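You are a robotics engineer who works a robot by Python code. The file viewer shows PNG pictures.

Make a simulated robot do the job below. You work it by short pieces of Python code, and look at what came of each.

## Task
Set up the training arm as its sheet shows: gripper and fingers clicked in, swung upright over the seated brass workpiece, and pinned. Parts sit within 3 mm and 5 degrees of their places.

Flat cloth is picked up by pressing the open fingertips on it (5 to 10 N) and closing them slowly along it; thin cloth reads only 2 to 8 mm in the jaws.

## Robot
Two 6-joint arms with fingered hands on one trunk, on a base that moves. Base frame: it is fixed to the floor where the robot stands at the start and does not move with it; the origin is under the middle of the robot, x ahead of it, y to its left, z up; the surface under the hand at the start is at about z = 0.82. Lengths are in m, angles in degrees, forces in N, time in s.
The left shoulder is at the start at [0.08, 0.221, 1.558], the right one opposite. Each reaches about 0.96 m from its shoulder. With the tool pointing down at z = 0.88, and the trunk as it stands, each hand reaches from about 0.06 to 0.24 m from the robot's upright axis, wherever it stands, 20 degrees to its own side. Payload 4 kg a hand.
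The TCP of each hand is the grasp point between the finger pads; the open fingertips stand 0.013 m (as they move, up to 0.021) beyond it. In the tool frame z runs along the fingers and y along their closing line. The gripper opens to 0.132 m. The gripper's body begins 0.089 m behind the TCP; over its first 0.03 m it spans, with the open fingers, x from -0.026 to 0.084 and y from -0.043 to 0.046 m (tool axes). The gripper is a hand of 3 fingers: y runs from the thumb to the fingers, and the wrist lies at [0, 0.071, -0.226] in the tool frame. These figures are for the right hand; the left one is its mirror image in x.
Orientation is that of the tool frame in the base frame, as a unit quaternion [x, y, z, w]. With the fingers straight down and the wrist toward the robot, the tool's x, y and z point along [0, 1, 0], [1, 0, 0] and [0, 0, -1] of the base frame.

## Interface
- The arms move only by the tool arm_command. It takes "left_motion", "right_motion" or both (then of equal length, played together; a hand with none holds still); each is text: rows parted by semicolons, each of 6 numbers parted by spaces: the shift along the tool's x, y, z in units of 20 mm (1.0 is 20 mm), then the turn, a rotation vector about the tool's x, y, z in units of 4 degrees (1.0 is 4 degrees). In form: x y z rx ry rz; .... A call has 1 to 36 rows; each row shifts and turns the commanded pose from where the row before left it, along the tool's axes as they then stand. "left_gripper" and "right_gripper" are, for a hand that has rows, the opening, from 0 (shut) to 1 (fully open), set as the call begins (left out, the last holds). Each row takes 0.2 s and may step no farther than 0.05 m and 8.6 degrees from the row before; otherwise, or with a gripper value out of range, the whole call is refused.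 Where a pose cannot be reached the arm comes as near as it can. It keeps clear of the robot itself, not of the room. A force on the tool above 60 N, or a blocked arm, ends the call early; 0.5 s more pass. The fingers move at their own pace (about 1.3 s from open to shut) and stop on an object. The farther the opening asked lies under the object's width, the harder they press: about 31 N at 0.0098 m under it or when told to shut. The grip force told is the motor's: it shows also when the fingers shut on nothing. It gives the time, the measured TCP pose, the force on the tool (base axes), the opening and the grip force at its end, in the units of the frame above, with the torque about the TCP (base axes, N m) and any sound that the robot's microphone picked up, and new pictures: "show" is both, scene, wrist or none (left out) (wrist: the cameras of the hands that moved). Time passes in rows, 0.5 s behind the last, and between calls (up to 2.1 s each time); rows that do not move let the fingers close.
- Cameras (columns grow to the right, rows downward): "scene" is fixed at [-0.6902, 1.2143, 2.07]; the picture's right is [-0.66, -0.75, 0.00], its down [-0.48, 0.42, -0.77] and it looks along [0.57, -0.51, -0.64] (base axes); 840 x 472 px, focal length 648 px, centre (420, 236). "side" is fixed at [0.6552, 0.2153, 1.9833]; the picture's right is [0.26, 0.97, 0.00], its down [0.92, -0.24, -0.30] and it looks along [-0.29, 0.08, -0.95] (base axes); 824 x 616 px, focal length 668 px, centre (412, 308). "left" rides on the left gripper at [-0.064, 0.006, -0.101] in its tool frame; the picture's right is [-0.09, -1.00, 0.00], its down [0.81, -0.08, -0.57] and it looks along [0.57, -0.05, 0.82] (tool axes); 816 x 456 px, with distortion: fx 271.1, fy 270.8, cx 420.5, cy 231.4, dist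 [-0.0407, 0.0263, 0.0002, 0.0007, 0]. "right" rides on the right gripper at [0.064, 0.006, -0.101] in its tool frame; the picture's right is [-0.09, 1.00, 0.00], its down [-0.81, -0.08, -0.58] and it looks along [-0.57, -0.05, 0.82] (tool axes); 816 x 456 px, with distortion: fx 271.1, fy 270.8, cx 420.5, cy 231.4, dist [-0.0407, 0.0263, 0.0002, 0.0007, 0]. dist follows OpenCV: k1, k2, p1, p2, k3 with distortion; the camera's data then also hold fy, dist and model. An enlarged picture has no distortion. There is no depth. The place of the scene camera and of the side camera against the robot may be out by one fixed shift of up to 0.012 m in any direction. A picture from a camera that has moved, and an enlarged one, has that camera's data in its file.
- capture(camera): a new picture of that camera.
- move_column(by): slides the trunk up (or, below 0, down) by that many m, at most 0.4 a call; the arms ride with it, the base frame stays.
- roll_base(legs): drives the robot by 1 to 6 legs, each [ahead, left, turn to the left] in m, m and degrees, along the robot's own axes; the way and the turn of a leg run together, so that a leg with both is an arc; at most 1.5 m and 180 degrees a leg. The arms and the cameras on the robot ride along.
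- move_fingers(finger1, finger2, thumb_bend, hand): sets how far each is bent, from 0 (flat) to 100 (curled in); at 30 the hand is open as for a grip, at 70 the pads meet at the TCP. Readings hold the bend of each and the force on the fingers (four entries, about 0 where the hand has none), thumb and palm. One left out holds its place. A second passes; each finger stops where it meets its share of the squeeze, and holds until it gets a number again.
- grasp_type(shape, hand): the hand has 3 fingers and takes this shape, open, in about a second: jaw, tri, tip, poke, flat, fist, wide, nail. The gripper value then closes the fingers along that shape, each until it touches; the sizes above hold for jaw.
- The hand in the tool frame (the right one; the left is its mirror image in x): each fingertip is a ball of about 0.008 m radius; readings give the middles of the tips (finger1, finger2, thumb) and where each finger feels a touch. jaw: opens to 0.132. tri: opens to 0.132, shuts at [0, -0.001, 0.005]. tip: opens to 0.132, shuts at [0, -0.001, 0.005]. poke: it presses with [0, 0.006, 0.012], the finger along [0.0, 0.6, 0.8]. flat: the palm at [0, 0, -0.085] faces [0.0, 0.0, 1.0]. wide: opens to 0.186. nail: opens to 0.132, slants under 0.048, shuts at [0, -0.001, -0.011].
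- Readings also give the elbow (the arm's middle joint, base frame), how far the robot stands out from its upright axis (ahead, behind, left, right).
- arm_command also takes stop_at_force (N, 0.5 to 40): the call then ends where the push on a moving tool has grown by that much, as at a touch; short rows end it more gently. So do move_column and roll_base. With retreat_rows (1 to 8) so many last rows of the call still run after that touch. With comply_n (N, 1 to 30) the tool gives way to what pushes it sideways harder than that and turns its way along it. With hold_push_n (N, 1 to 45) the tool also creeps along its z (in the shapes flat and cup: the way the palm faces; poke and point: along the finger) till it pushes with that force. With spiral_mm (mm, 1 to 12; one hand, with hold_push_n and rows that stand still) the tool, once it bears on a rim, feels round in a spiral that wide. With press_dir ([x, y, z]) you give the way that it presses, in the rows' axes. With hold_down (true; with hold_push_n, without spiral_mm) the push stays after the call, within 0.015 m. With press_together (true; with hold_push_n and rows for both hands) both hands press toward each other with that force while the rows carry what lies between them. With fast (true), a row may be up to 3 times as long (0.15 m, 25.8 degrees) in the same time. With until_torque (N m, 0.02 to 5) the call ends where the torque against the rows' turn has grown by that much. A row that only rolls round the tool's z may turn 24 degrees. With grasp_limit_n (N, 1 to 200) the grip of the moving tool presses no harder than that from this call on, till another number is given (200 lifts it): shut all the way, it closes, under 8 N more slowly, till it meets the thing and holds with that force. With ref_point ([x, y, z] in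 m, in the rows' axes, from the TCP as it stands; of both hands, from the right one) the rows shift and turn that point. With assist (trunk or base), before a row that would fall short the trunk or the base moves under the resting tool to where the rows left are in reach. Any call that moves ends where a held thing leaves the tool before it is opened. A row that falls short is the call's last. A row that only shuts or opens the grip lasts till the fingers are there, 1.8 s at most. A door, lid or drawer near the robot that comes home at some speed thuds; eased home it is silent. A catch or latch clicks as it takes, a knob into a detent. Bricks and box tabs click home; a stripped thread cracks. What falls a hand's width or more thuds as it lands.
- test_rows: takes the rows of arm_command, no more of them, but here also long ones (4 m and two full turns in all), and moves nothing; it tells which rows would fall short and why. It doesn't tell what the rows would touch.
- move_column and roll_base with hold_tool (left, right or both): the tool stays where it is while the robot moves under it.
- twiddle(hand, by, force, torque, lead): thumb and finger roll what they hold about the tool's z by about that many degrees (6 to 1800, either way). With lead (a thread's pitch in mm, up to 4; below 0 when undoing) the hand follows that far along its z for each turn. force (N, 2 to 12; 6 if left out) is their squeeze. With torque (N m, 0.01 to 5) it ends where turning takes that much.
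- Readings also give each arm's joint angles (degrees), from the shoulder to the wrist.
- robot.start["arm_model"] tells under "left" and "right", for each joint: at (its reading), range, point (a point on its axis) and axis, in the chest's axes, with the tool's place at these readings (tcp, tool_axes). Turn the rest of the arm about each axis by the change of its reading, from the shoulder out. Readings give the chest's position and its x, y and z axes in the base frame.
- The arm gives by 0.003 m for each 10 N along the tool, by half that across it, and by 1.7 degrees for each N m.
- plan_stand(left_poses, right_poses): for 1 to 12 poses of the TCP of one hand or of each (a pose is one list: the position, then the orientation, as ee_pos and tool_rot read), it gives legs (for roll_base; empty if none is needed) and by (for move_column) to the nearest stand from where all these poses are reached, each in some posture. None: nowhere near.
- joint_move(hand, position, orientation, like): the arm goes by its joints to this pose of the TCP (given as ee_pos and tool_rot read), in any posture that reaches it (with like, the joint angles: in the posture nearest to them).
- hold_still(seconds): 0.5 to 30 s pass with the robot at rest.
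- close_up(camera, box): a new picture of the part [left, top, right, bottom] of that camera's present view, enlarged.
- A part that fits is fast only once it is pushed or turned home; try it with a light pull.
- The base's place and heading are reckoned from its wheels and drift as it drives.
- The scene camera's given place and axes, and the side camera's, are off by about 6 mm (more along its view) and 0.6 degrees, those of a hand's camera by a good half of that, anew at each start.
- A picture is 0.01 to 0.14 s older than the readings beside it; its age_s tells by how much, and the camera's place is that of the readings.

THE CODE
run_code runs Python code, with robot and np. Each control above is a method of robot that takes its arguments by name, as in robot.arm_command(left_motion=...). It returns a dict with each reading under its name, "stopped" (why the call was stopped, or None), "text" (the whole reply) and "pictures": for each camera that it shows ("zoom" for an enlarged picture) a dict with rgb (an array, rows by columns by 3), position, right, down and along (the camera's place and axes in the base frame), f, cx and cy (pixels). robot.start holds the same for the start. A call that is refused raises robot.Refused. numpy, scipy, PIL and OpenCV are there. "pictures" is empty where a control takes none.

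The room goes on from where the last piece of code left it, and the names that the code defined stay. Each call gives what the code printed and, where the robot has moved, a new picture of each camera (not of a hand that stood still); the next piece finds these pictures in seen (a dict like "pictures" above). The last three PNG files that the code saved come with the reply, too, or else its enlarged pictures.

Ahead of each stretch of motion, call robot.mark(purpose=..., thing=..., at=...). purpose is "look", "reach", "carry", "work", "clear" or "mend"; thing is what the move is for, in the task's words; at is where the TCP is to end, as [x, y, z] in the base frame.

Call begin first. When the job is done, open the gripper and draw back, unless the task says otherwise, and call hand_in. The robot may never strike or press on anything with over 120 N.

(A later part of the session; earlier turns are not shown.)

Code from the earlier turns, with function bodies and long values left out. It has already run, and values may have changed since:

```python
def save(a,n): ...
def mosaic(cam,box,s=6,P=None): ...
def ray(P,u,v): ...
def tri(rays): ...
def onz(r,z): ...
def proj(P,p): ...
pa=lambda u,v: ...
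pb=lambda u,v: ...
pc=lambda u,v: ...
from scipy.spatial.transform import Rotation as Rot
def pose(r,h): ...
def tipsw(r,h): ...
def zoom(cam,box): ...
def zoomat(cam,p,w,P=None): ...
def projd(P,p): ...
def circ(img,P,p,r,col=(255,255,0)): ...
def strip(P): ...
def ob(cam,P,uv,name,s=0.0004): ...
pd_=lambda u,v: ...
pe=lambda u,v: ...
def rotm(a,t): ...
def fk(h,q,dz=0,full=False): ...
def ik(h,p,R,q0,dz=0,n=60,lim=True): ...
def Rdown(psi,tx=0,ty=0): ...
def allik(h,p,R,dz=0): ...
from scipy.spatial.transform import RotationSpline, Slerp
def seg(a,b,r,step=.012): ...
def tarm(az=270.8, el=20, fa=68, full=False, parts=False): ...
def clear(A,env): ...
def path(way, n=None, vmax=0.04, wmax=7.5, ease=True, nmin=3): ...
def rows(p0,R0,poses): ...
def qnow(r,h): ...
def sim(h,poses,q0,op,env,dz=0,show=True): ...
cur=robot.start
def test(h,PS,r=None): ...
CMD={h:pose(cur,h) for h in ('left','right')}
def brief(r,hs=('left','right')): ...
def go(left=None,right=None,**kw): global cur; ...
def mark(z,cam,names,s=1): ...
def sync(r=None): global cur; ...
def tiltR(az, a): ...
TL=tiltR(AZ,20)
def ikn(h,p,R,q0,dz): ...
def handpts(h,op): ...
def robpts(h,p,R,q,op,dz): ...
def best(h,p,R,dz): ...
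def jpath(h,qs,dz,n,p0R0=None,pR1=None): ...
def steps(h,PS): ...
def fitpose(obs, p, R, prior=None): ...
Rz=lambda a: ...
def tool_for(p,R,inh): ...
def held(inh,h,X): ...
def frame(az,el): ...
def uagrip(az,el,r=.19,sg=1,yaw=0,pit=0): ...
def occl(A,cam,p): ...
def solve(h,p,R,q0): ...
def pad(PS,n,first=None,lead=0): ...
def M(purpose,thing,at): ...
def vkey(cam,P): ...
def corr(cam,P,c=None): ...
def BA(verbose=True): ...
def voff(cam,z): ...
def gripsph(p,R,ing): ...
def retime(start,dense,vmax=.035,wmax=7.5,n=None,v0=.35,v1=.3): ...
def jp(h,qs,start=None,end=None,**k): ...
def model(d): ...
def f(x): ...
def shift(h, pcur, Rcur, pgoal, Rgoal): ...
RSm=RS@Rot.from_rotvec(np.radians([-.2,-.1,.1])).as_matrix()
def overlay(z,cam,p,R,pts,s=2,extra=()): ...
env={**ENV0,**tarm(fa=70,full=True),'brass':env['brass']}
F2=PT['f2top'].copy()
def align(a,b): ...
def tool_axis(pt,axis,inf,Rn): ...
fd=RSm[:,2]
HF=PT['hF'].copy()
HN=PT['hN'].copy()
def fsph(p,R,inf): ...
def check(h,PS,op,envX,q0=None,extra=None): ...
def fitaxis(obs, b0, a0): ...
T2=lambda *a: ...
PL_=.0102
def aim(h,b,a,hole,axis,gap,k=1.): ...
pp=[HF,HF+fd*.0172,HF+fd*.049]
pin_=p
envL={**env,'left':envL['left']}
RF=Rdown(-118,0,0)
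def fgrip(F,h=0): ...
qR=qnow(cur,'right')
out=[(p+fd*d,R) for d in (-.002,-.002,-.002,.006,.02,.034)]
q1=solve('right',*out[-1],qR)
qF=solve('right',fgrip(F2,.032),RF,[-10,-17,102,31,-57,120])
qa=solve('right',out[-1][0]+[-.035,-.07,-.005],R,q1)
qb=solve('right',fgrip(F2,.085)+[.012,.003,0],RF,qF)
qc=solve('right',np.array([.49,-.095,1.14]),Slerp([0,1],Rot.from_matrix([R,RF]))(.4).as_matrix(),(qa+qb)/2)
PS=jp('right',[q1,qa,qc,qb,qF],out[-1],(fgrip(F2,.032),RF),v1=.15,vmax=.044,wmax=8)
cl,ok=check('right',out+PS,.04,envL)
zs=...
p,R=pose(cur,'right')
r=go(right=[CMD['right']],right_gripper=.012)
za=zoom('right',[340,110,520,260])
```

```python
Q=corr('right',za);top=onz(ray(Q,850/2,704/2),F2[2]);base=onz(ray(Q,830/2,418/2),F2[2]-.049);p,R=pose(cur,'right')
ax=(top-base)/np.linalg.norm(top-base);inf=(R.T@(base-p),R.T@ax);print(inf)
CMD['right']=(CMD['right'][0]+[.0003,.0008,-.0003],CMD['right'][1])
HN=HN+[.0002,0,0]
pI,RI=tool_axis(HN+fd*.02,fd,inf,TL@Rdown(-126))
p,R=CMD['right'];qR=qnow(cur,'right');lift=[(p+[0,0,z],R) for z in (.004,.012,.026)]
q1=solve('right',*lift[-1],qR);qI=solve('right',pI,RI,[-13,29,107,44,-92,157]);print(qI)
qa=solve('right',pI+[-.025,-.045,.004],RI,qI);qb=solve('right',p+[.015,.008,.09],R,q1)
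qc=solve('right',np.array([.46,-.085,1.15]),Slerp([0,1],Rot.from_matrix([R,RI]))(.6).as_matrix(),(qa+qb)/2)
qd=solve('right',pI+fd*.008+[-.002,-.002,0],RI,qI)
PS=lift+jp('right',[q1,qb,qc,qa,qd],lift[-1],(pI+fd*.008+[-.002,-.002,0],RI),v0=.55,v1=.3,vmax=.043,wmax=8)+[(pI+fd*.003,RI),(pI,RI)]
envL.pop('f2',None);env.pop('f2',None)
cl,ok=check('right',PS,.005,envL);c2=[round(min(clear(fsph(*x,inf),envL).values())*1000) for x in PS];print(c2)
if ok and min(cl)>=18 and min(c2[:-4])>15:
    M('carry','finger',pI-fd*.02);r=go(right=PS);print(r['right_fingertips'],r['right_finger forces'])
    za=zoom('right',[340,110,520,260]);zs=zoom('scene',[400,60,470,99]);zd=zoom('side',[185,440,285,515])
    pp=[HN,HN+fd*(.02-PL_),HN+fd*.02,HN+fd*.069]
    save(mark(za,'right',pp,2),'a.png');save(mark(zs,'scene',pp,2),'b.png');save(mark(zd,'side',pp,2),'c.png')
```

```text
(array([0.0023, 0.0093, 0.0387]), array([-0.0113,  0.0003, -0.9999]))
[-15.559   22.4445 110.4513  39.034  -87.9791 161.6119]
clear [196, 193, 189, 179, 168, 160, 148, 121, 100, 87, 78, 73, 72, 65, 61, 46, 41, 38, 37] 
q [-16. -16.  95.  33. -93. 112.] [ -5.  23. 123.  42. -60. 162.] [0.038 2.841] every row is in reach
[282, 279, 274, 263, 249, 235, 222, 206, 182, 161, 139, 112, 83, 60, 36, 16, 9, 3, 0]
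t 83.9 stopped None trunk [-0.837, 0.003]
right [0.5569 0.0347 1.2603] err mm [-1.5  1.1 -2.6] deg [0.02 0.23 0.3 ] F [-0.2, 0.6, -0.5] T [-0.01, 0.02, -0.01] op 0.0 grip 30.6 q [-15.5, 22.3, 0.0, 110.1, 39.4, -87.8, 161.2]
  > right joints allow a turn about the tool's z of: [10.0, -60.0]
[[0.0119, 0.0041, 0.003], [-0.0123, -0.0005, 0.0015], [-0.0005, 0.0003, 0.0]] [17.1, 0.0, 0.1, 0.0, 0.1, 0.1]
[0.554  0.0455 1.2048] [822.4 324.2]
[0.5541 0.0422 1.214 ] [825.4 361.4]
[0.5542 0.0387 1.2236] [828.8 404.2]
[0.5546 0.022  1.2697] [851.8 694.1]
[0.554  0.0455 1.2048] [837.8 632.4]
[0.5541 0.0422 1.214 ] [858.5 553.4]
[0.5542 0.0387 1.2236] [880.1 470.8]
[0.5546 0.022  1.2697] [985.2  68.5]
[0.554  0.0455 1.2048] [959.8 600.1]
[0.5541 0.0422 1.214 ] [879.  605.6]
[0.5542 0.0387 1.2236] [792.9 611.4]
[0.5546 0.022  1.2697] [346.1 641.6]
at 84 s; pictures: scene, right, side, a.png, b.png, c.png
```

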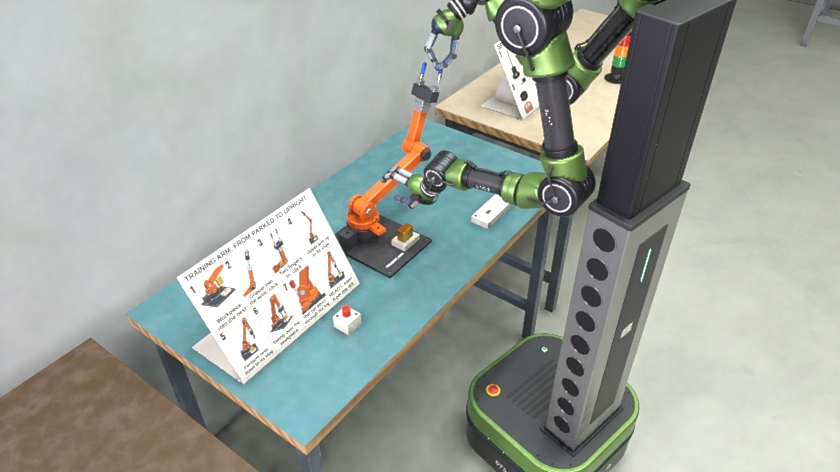

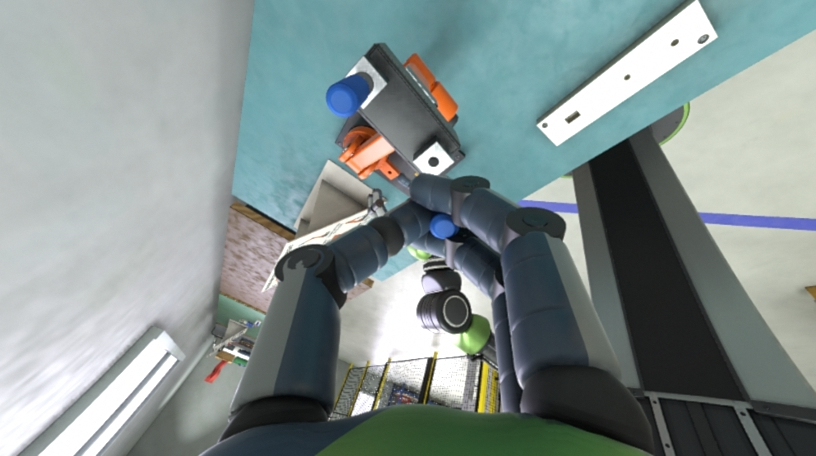

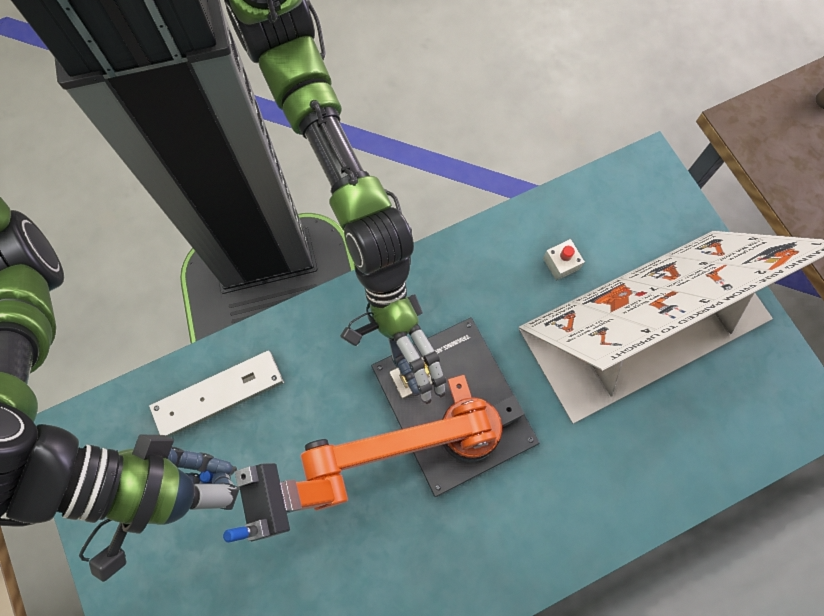

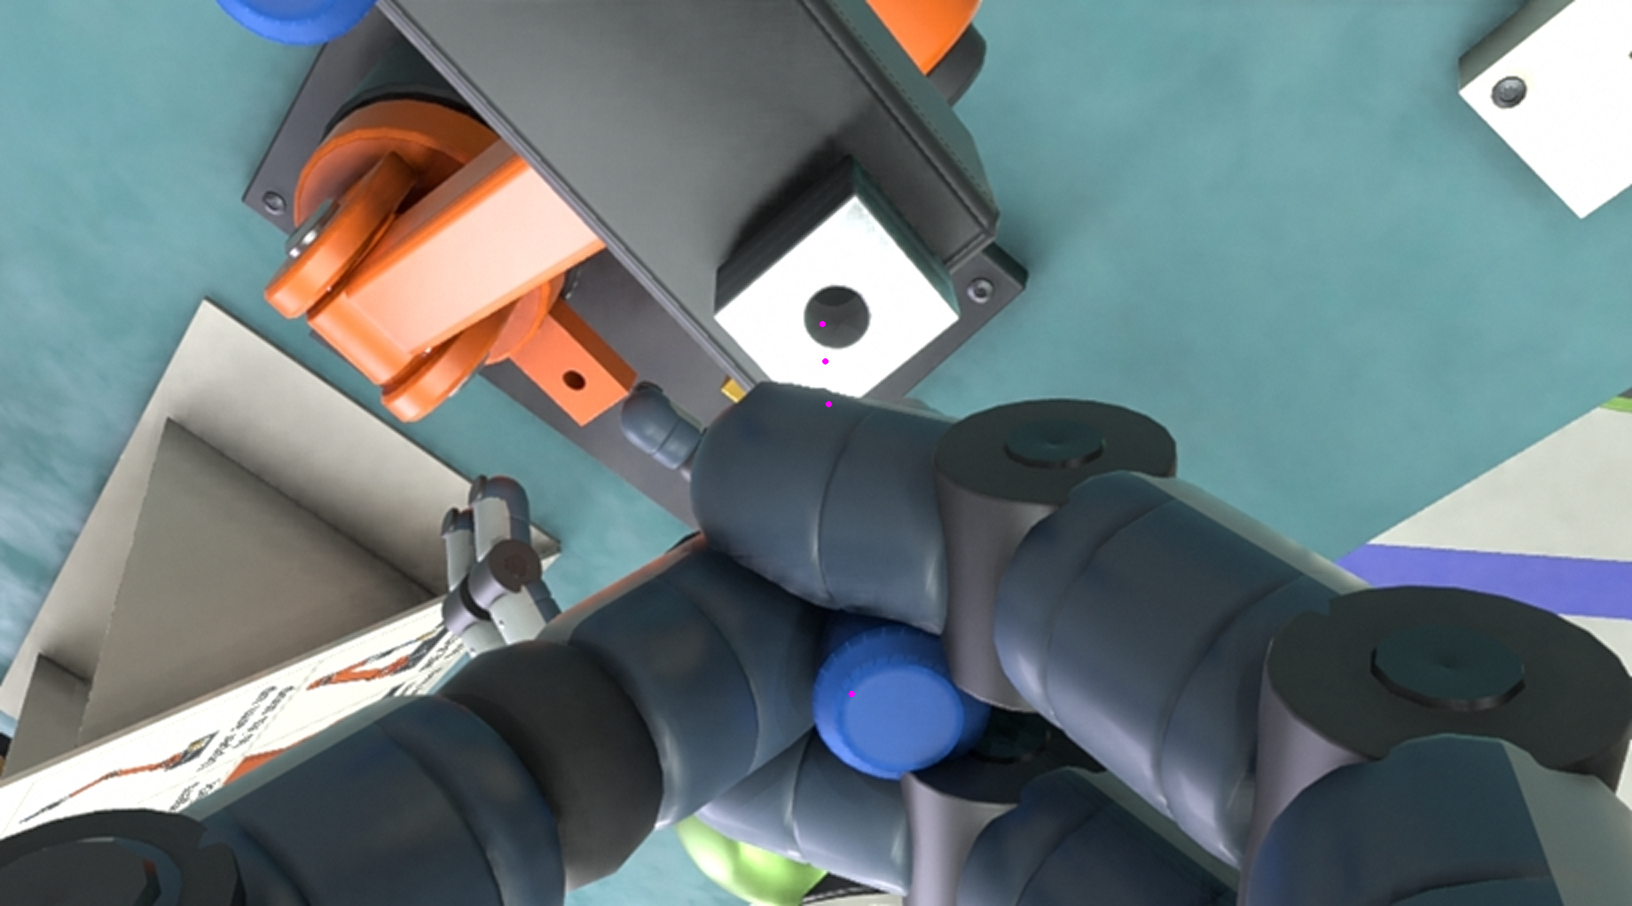

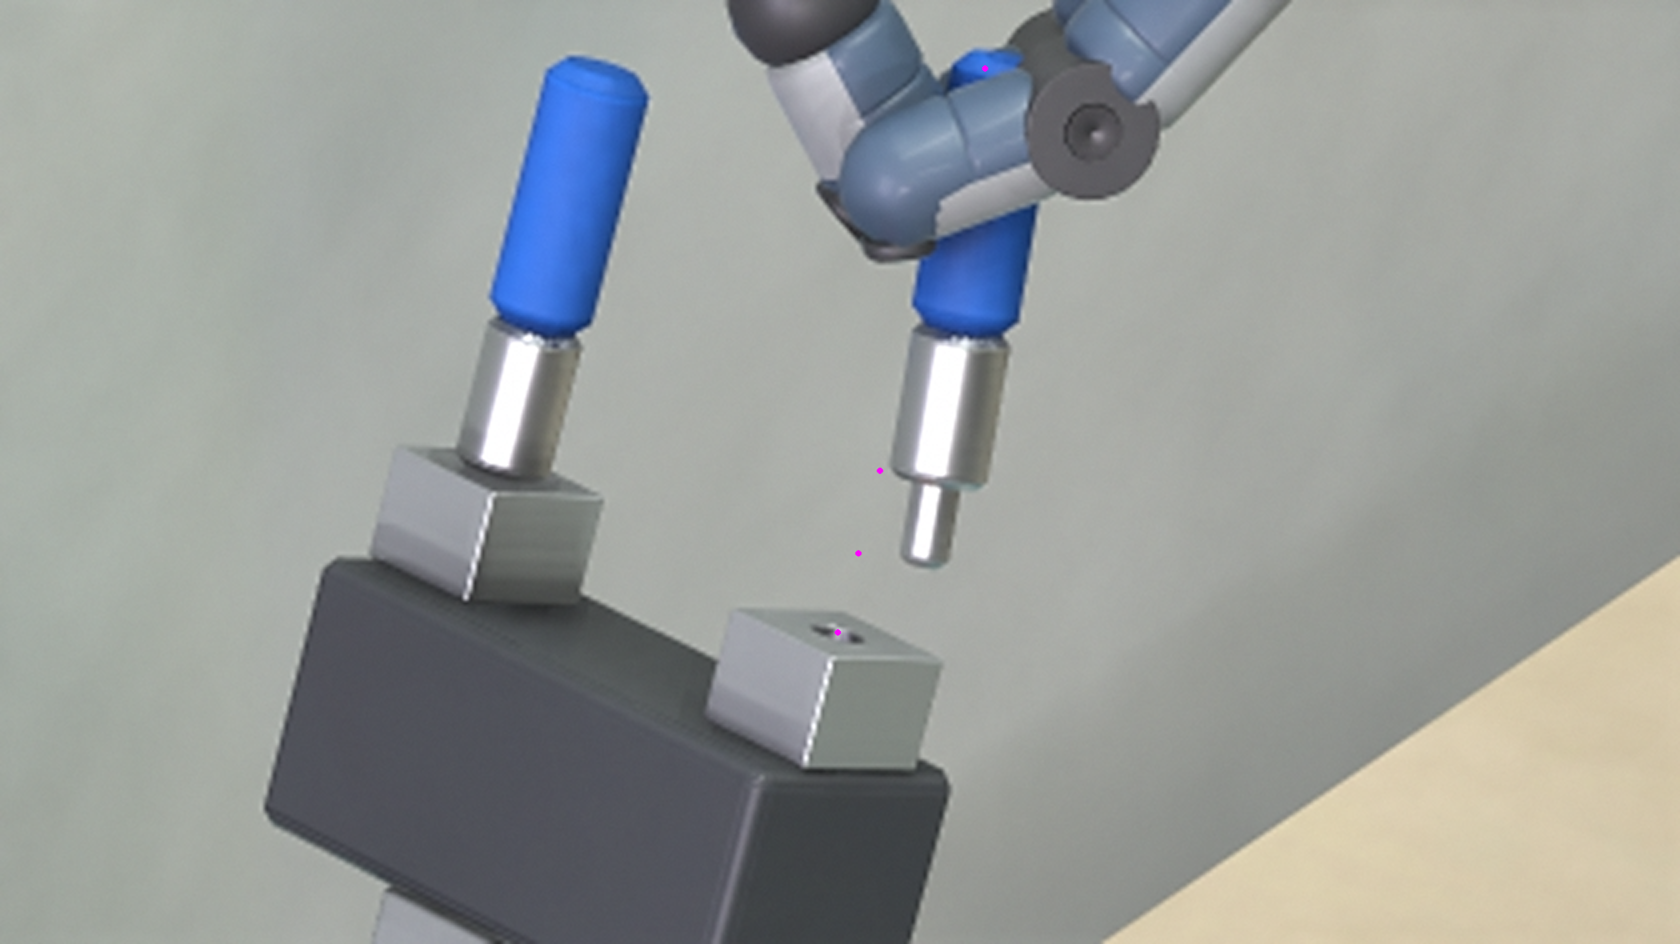

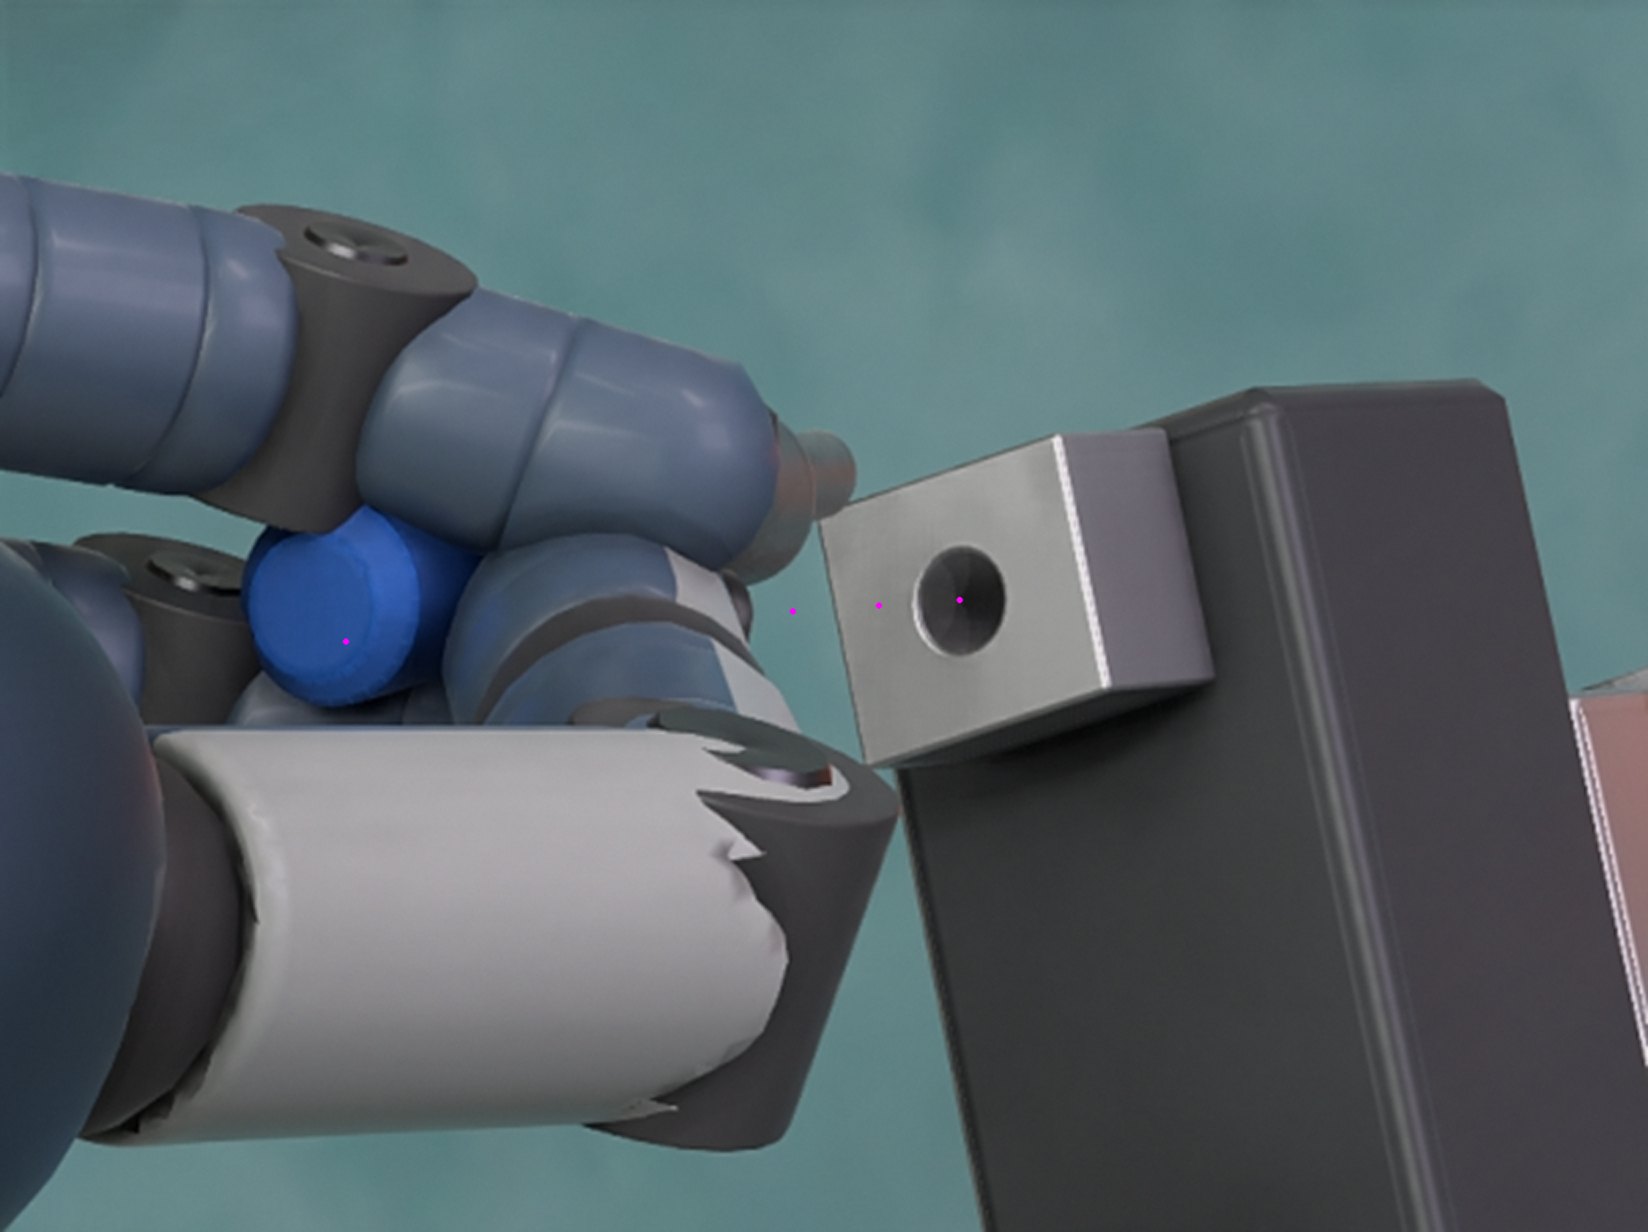

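```python
QH,QS,QD=corr('right',za),corr('scene',zs),corr('side',zd)
b_,a_=fitaxis([(QS,(924,562),-PL_,.0002),(QD,(822,476),-PL_,.0003),(QS,(939,478),0,.0002),(QD,(742,495),0,.0006),(QD,(308,601),.0497,.0003),(QH,(903-17,715+8),.0497,.0006),(QS,(962,333),.0172,.0003),(QS,(992,55),.0497,.0005)],HN+fd*.02,fd)
print(RSm.T@(b_-HN)*1000,np.degrees(RSm.T@a_),RSm.T@(b_-a_*PL_-HN)*1000)
p,R=pose(cur,'right');print('in tool',R.T@(b_+a_*.036-p),R.T@a_)
tg=aim('right',b_,a_,HN,fd,.0035);PS=path([CMD['right'],tg],n=5);check('right',PS,.005,envL)
```

```text
res [0.12 0.2  0.14 0.22 0.43 0.84 0.1  1.66]
[ 1.1017 -8.2132 21.9673] [-0.9553  6.6694 56.8983] [ 1.2718 -9.4006 11.8381]
in tool [ 0.0002  0.0113 -0.0018] [ 0.0675 -0.0797 -0.9945]
clear [37, 36, 34, 32, 31] 
q [-17.  19. 111.  37. -87. 159.] [-16.  22. 114.  39. -81. 161.] [0.003 2.11 ] every row is in reach
at 84 s; pictures: scene, side
```

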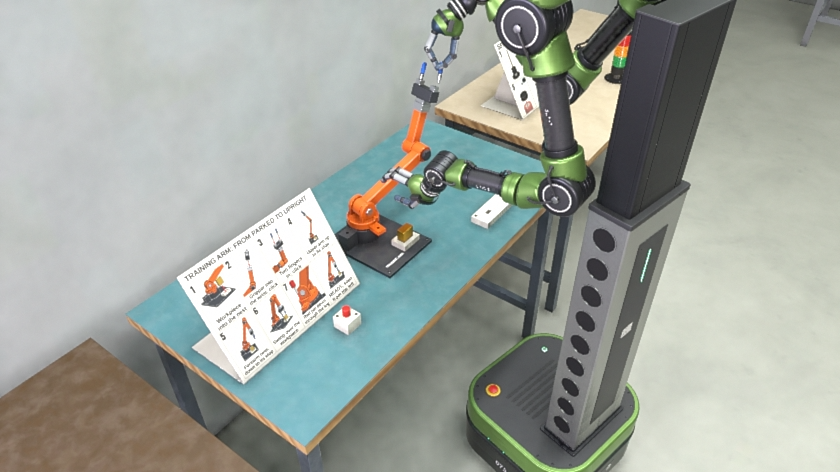

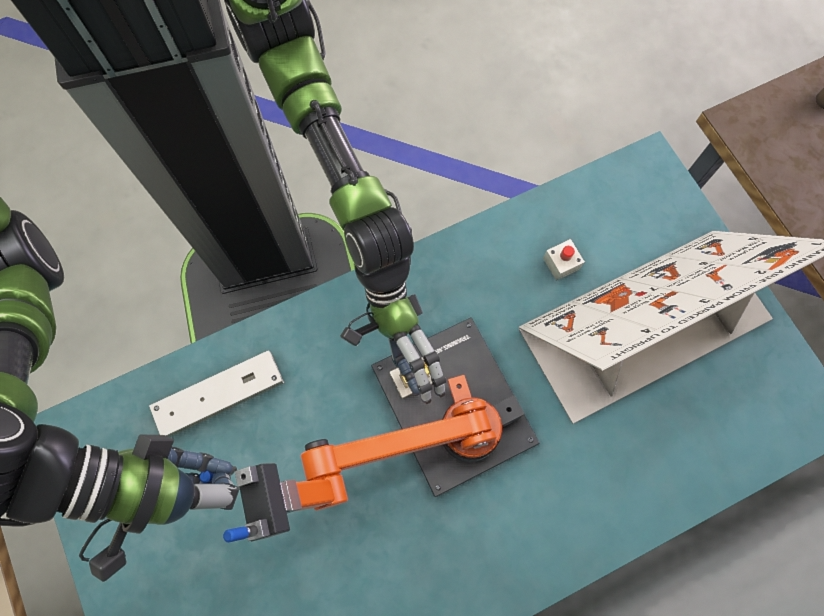

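```python
M('carry','finger',tg[0]-fd*.0135)
r=go(right=PS);print(r['right_fingertips'],r['right_finger forces'])
zs=zoom('scene',[400,60,470,99]);zd=zoom('side',[185,440,285,515])
pp=[HN,HN+fd*.0035,HN+fd*(.0035+PL_),HN+fd*(.0035+PL_+.0497)]
save(mark(zs,'scene',pp,2),'b.png');save(mark(zd,'side',pp,2),'c.png')
```

```text
t 85.3 stopped None trunk [-0.837, 0.003]
right [0.5616 0.0366 1.257 ] err mm [-0.9  0.   0.6] deg [ 0.24 -0.12  0.29] F [-0.2, 0.0, 0.1] T [-0.01, 0.01, -0.01] op 0.0 grip 31.4 q [-16.4, 18.4, 0.0, 113.5, 37.1, -81.0, 158.3]
  > right joints allow a turn about the tool's z of: [10.0, -70.0]
[[0.0119, 0.0041, 0.003], [-0.0123, -0.0005, 0.0015], [-0.0005, 0.0003, 0.0]] [17.1, 0.1, 0.0, 0.1, 0.0, 0.0]
[0.554  0.0455 1.2048] [837.8 632.4]
[0.554  0.0443 1.2081] [845.2 604.3]
[0.5541 0.0408 1.2177] [866.7 521.9]
[0.5545 0.0239 1.2644] [973. 115.]
[0.554  0.0455 1.2048] [959.8 600.1]
[0.554  0.0443 1.2081] [931.2 602.1]
[0.5541 0.0408 1.2177] [846.4 607.8]
[0.5545 0.0239 1.2644] [400.1 638. ]
at 85 s; pictures: scene, right, side, b.png, c.png
```

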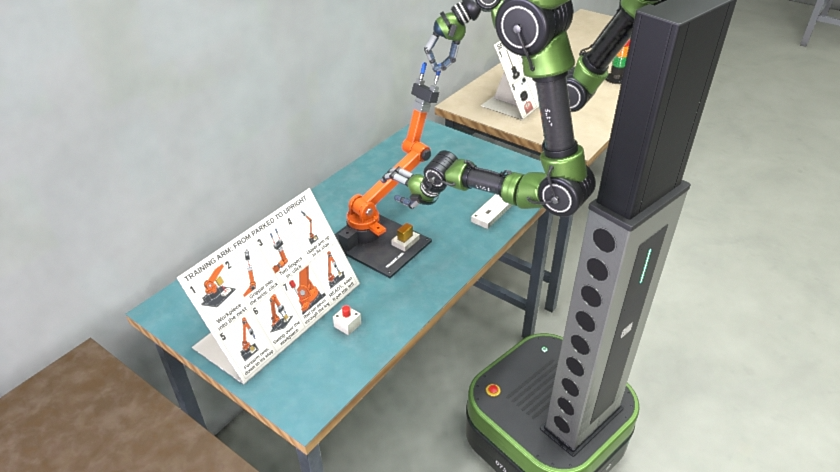

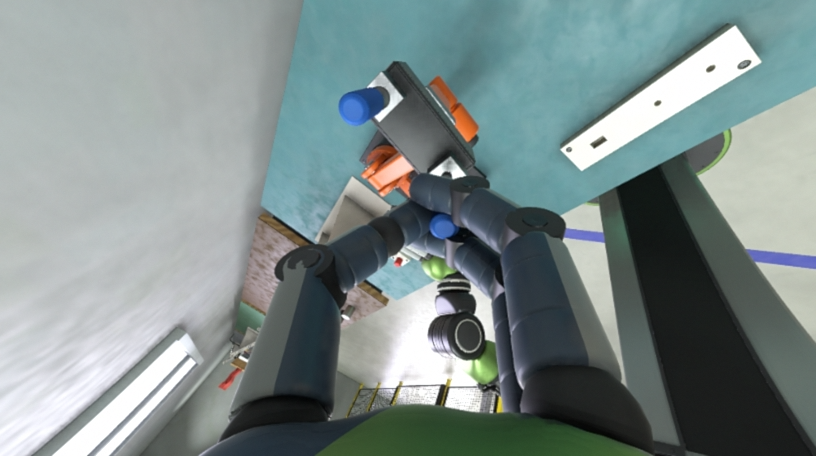

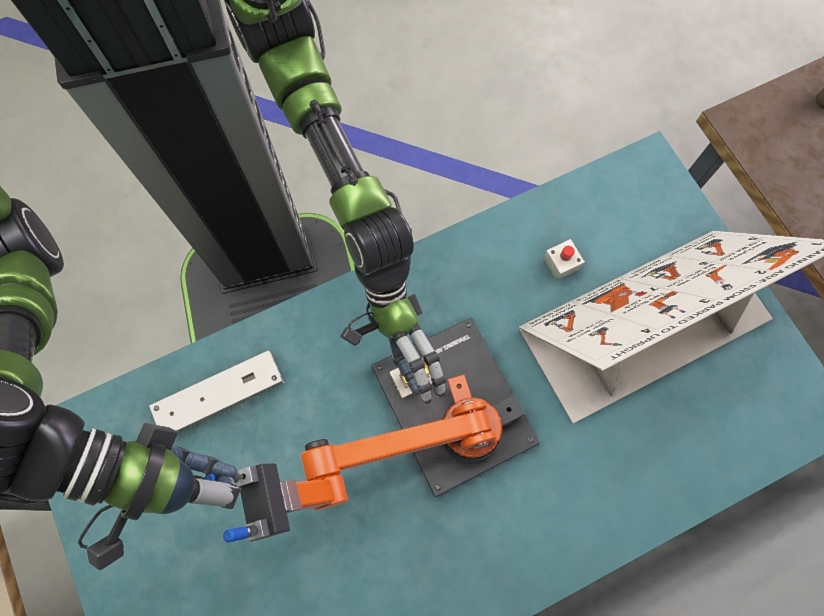

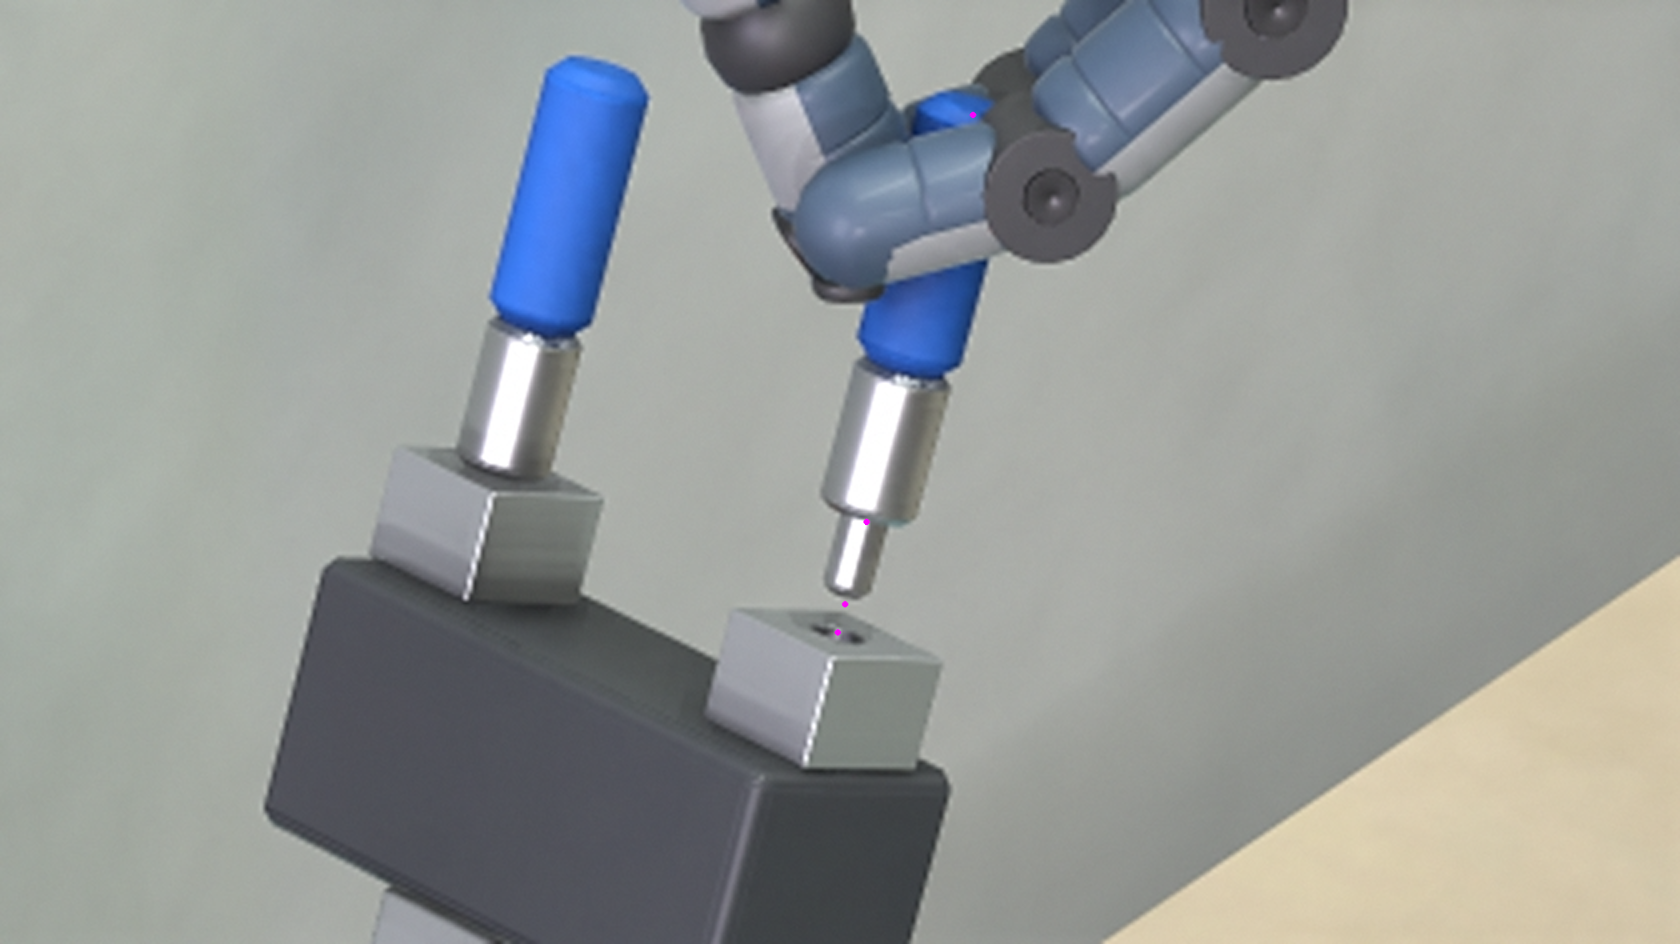

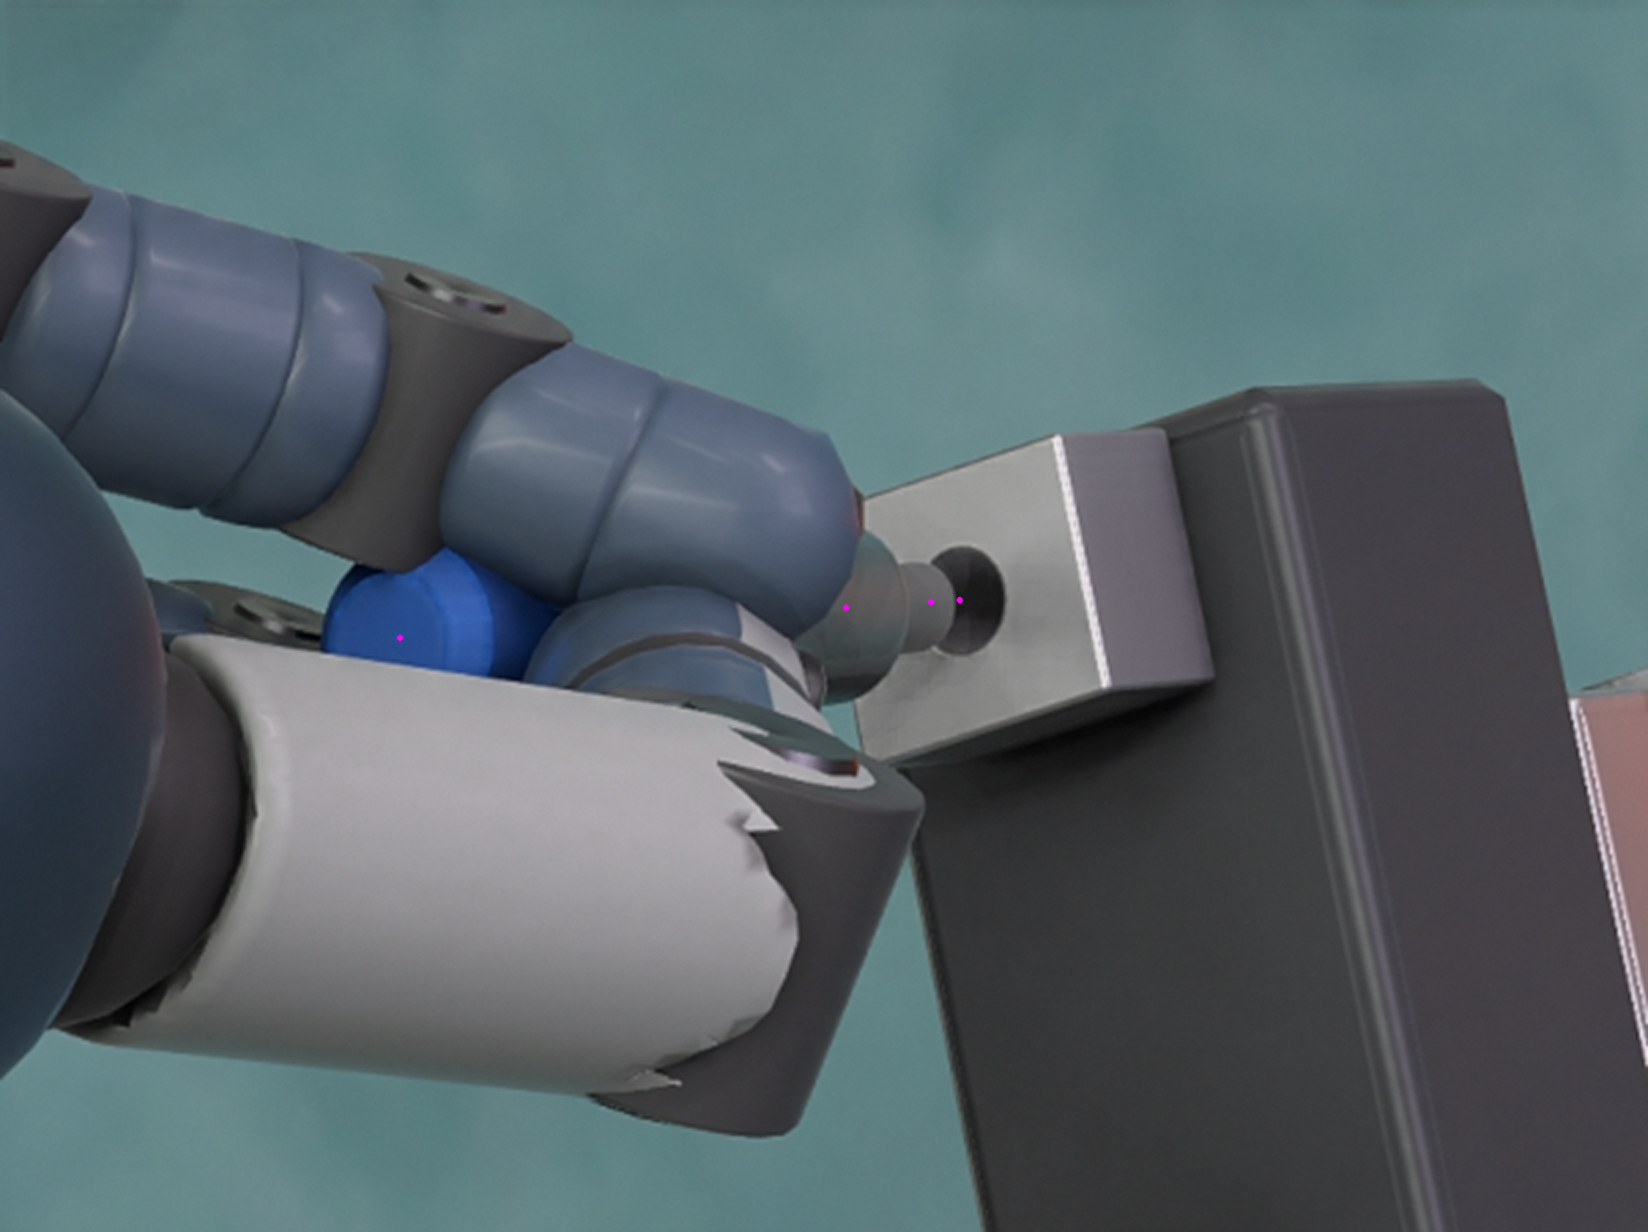

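```python
QS,QD=corr('scene',zs),corr('side',zd)
x=T2((QS,(847,594)),(QD,(920,607)));e=RSm.T@(x[0]-HN);print(e*1000,x[1])
p,R=CMD['right'];pstart=pose(cur,'right')[0];off=-RSm@np.array([e[0],e[1],0])*.8
M('work','finger',pstart-fd*(e[2]+PL_))
PS=[(p+off-fd*d,R) for d in (.002,.004,.006,.008,.010,.012,.014,.016,.018,.020)]
r=go(right=PS,stop_at_force=10)
print('moved',RSm.T@(pose(cur,'right')[0]-pstart)*1000,'F',RSm.T@np.array(r['right_contact_force']),r['right_finger forces'])
zs=zoom('scene',[400,60,470,99]);pp=[HN,HN+fd*.0172,HN+fd*.0497]
save(mark(zs,'scene',pp,2),'b.png')
```

```text
[0.1562 0.2556 4.6925] [1.3134029482873962e-05, 1.3134029482844495e-05]
t 87.7 stopped None trunk [-0.837, 0.003]
right [0.5605 0.0407 1.2406] err mm [-1.7 -2.8  3. ] deg [ 0.31 -0.26  0.27] F [-2.1, -1.8, 10.1] T [-0.1, 0.08, 0.0] op 0.0 grip 31.3 q [-17.1, 17.3, 0.0, 112.0, 36.8, -78.5, 157.1]
  > right joints allow a turn about the tool's z of: [10.0, -70.0]
  > heard: snap
moved [  1.7112  -0.9869 -16.8249] F [-1.7768 -2.157  10.0921] [16.9, 0.1, 0.1, 0.0, 24.9, 0.0]
[0.554  0.0455 1.2048] [837.8 632.4]
[0.5541 0.0397 1.221 ] [874.1 493.5]
[0.5544 0.0286 1.2515] [943.5 228.1]
at 88 s; pictures: scene, right, side, b.png
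```

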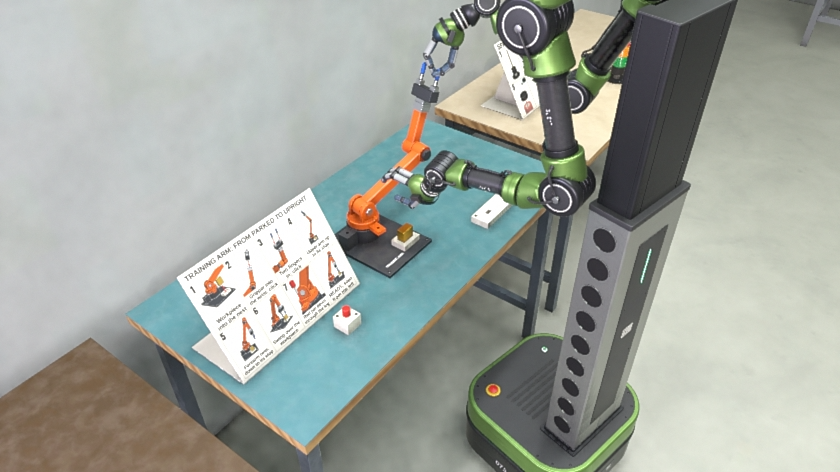

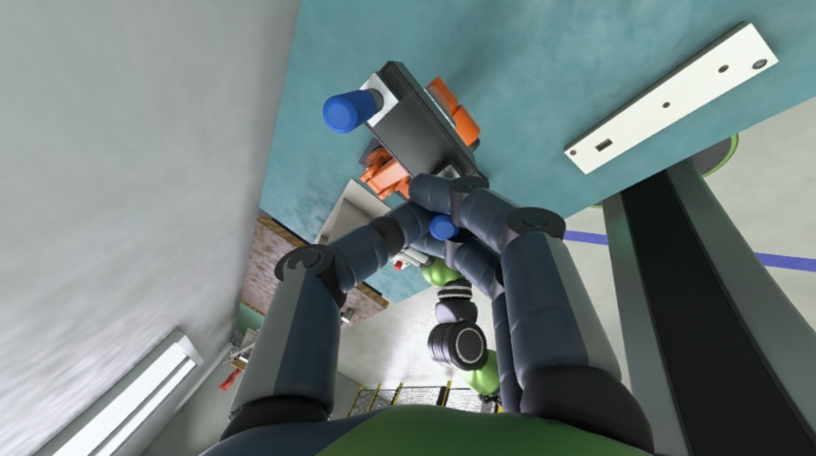

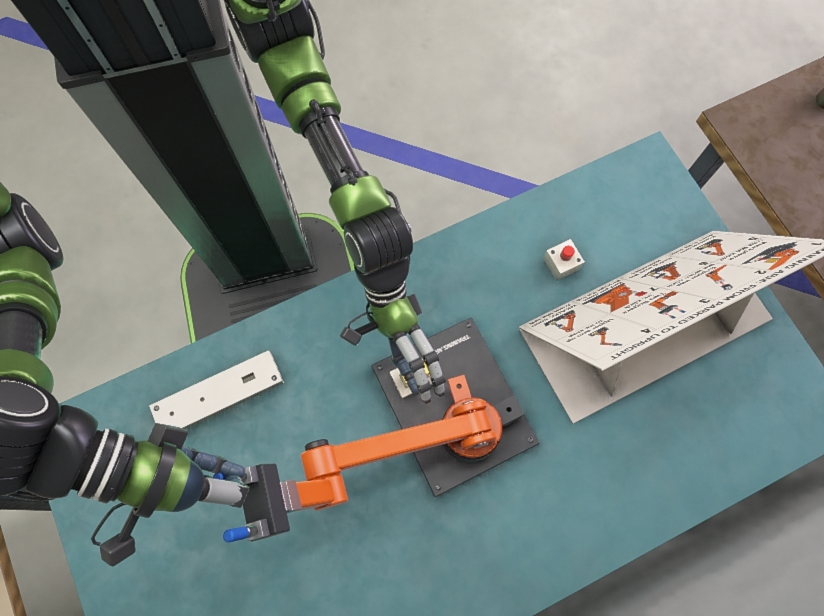

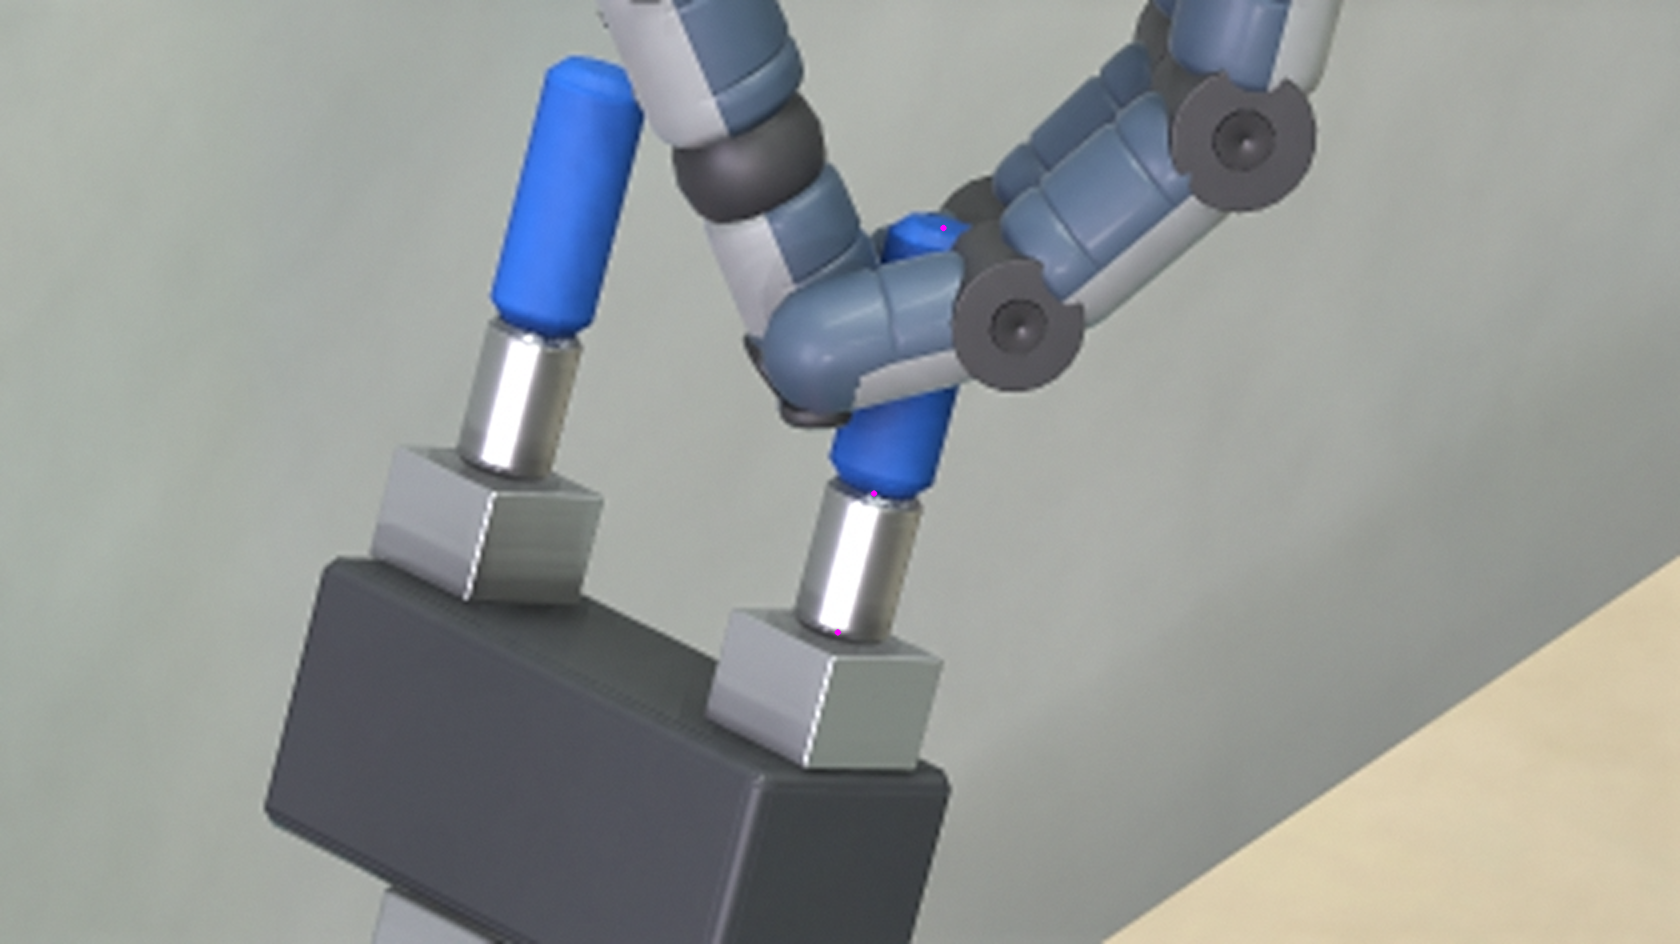

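```python
p,R=CMD['right'];pin_=pose(cur,'right')[0];M('work','finger',pin_)
r=go(right=[(p+fd*d,R) for d in (.003,.006,.0075,.0075,.0075)])
print('moved',RSm.T@(pose(cur,'right')[0]-pin_)*1000,'F',RSm.T@np.array(r['right_contact_force']),r['right_finger forces'])
zs=zoom('scene',[400,60,470,99]);im1=mark(zs,'scene',pp,2)[:,300:1150]
Fz=RSm[:,2]@np.array(r['right_contact_force'])
if Fz<-1.5:
    M('clear','finger',pin_+fd*.035)
    r=robot.move_fingers(finger1=57,hand='right');cur=r;brief(r,['right']);print(r['right_fingertips'],r['right_finger forces'],r['right_bend'])
    zs=zoom('scene',[400,60,470,99]);im1=np.hstack([im1,mark(zs,'scene',pp,2)[:,300:1150]])
save(im1,'b.png')
```

```text
t 88.8 stopped None trunk [-0.837, 0.003]
right [0.5618 0.0413 1.242 ] err mm [-0.4  0.3 -2.7] deg [ 0.03 -0.03  0.19] F [-0.1, 1.6, -4.3] T [0.03, 0.01, -0.01] op 0.0 grip 30.9 q [-16.9, 17.3, 0.0, 112.5, 36.9, -79.0, 157.4]
  > right joints allow a turn about the tool's z of: [10.0, -70.0]
moved [-1.0213  1.3061  1.1229] F [-0.0421 -0.0616 -4.5885] [17.5, 0.1, 0.0, 0.1, 0.0, 0.1]
[0.554  0.0455 1.2048] [837.8 632.4]
[0.5541 0.0397 1.221 ] [874.1 493.5]
[0.5544 0.0286 1.2515] [943.5 228.1]
t 90.3 stopped None trunk [-0.837, 0.003]
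right [0.5614 0.0432 1.2442] err mm [-0.8  2.2 -0.5] deg [ 0.49 -0.11  0.42] F [-1.2, 1.7, -1.1] T [0.04, -0.1, -0.03] op 0.0178 grip 1.0 q [-17.0, 17.3, 0.0, 112.6, 36.9, -78.9, 157.4]
[[0.0116, 0.0346, 0.0053], [-0.0119, 0.003, 0.0016], [-0.0001, 0.0041, -0.0006]] [0.1, 2.2, 0.1, 0.0, 0.0, 0.0] [54.0, 73.0, 74.0]
[0.554  0.0455 1.2048] [837.8 632.4]
[0.5541 0.0397 1.221 ] [874.1 493.5]
[0.5544 0.0286 1.2515] [943.5 228.1]
at 90 s; pictures: scene, right, side, b.png
```

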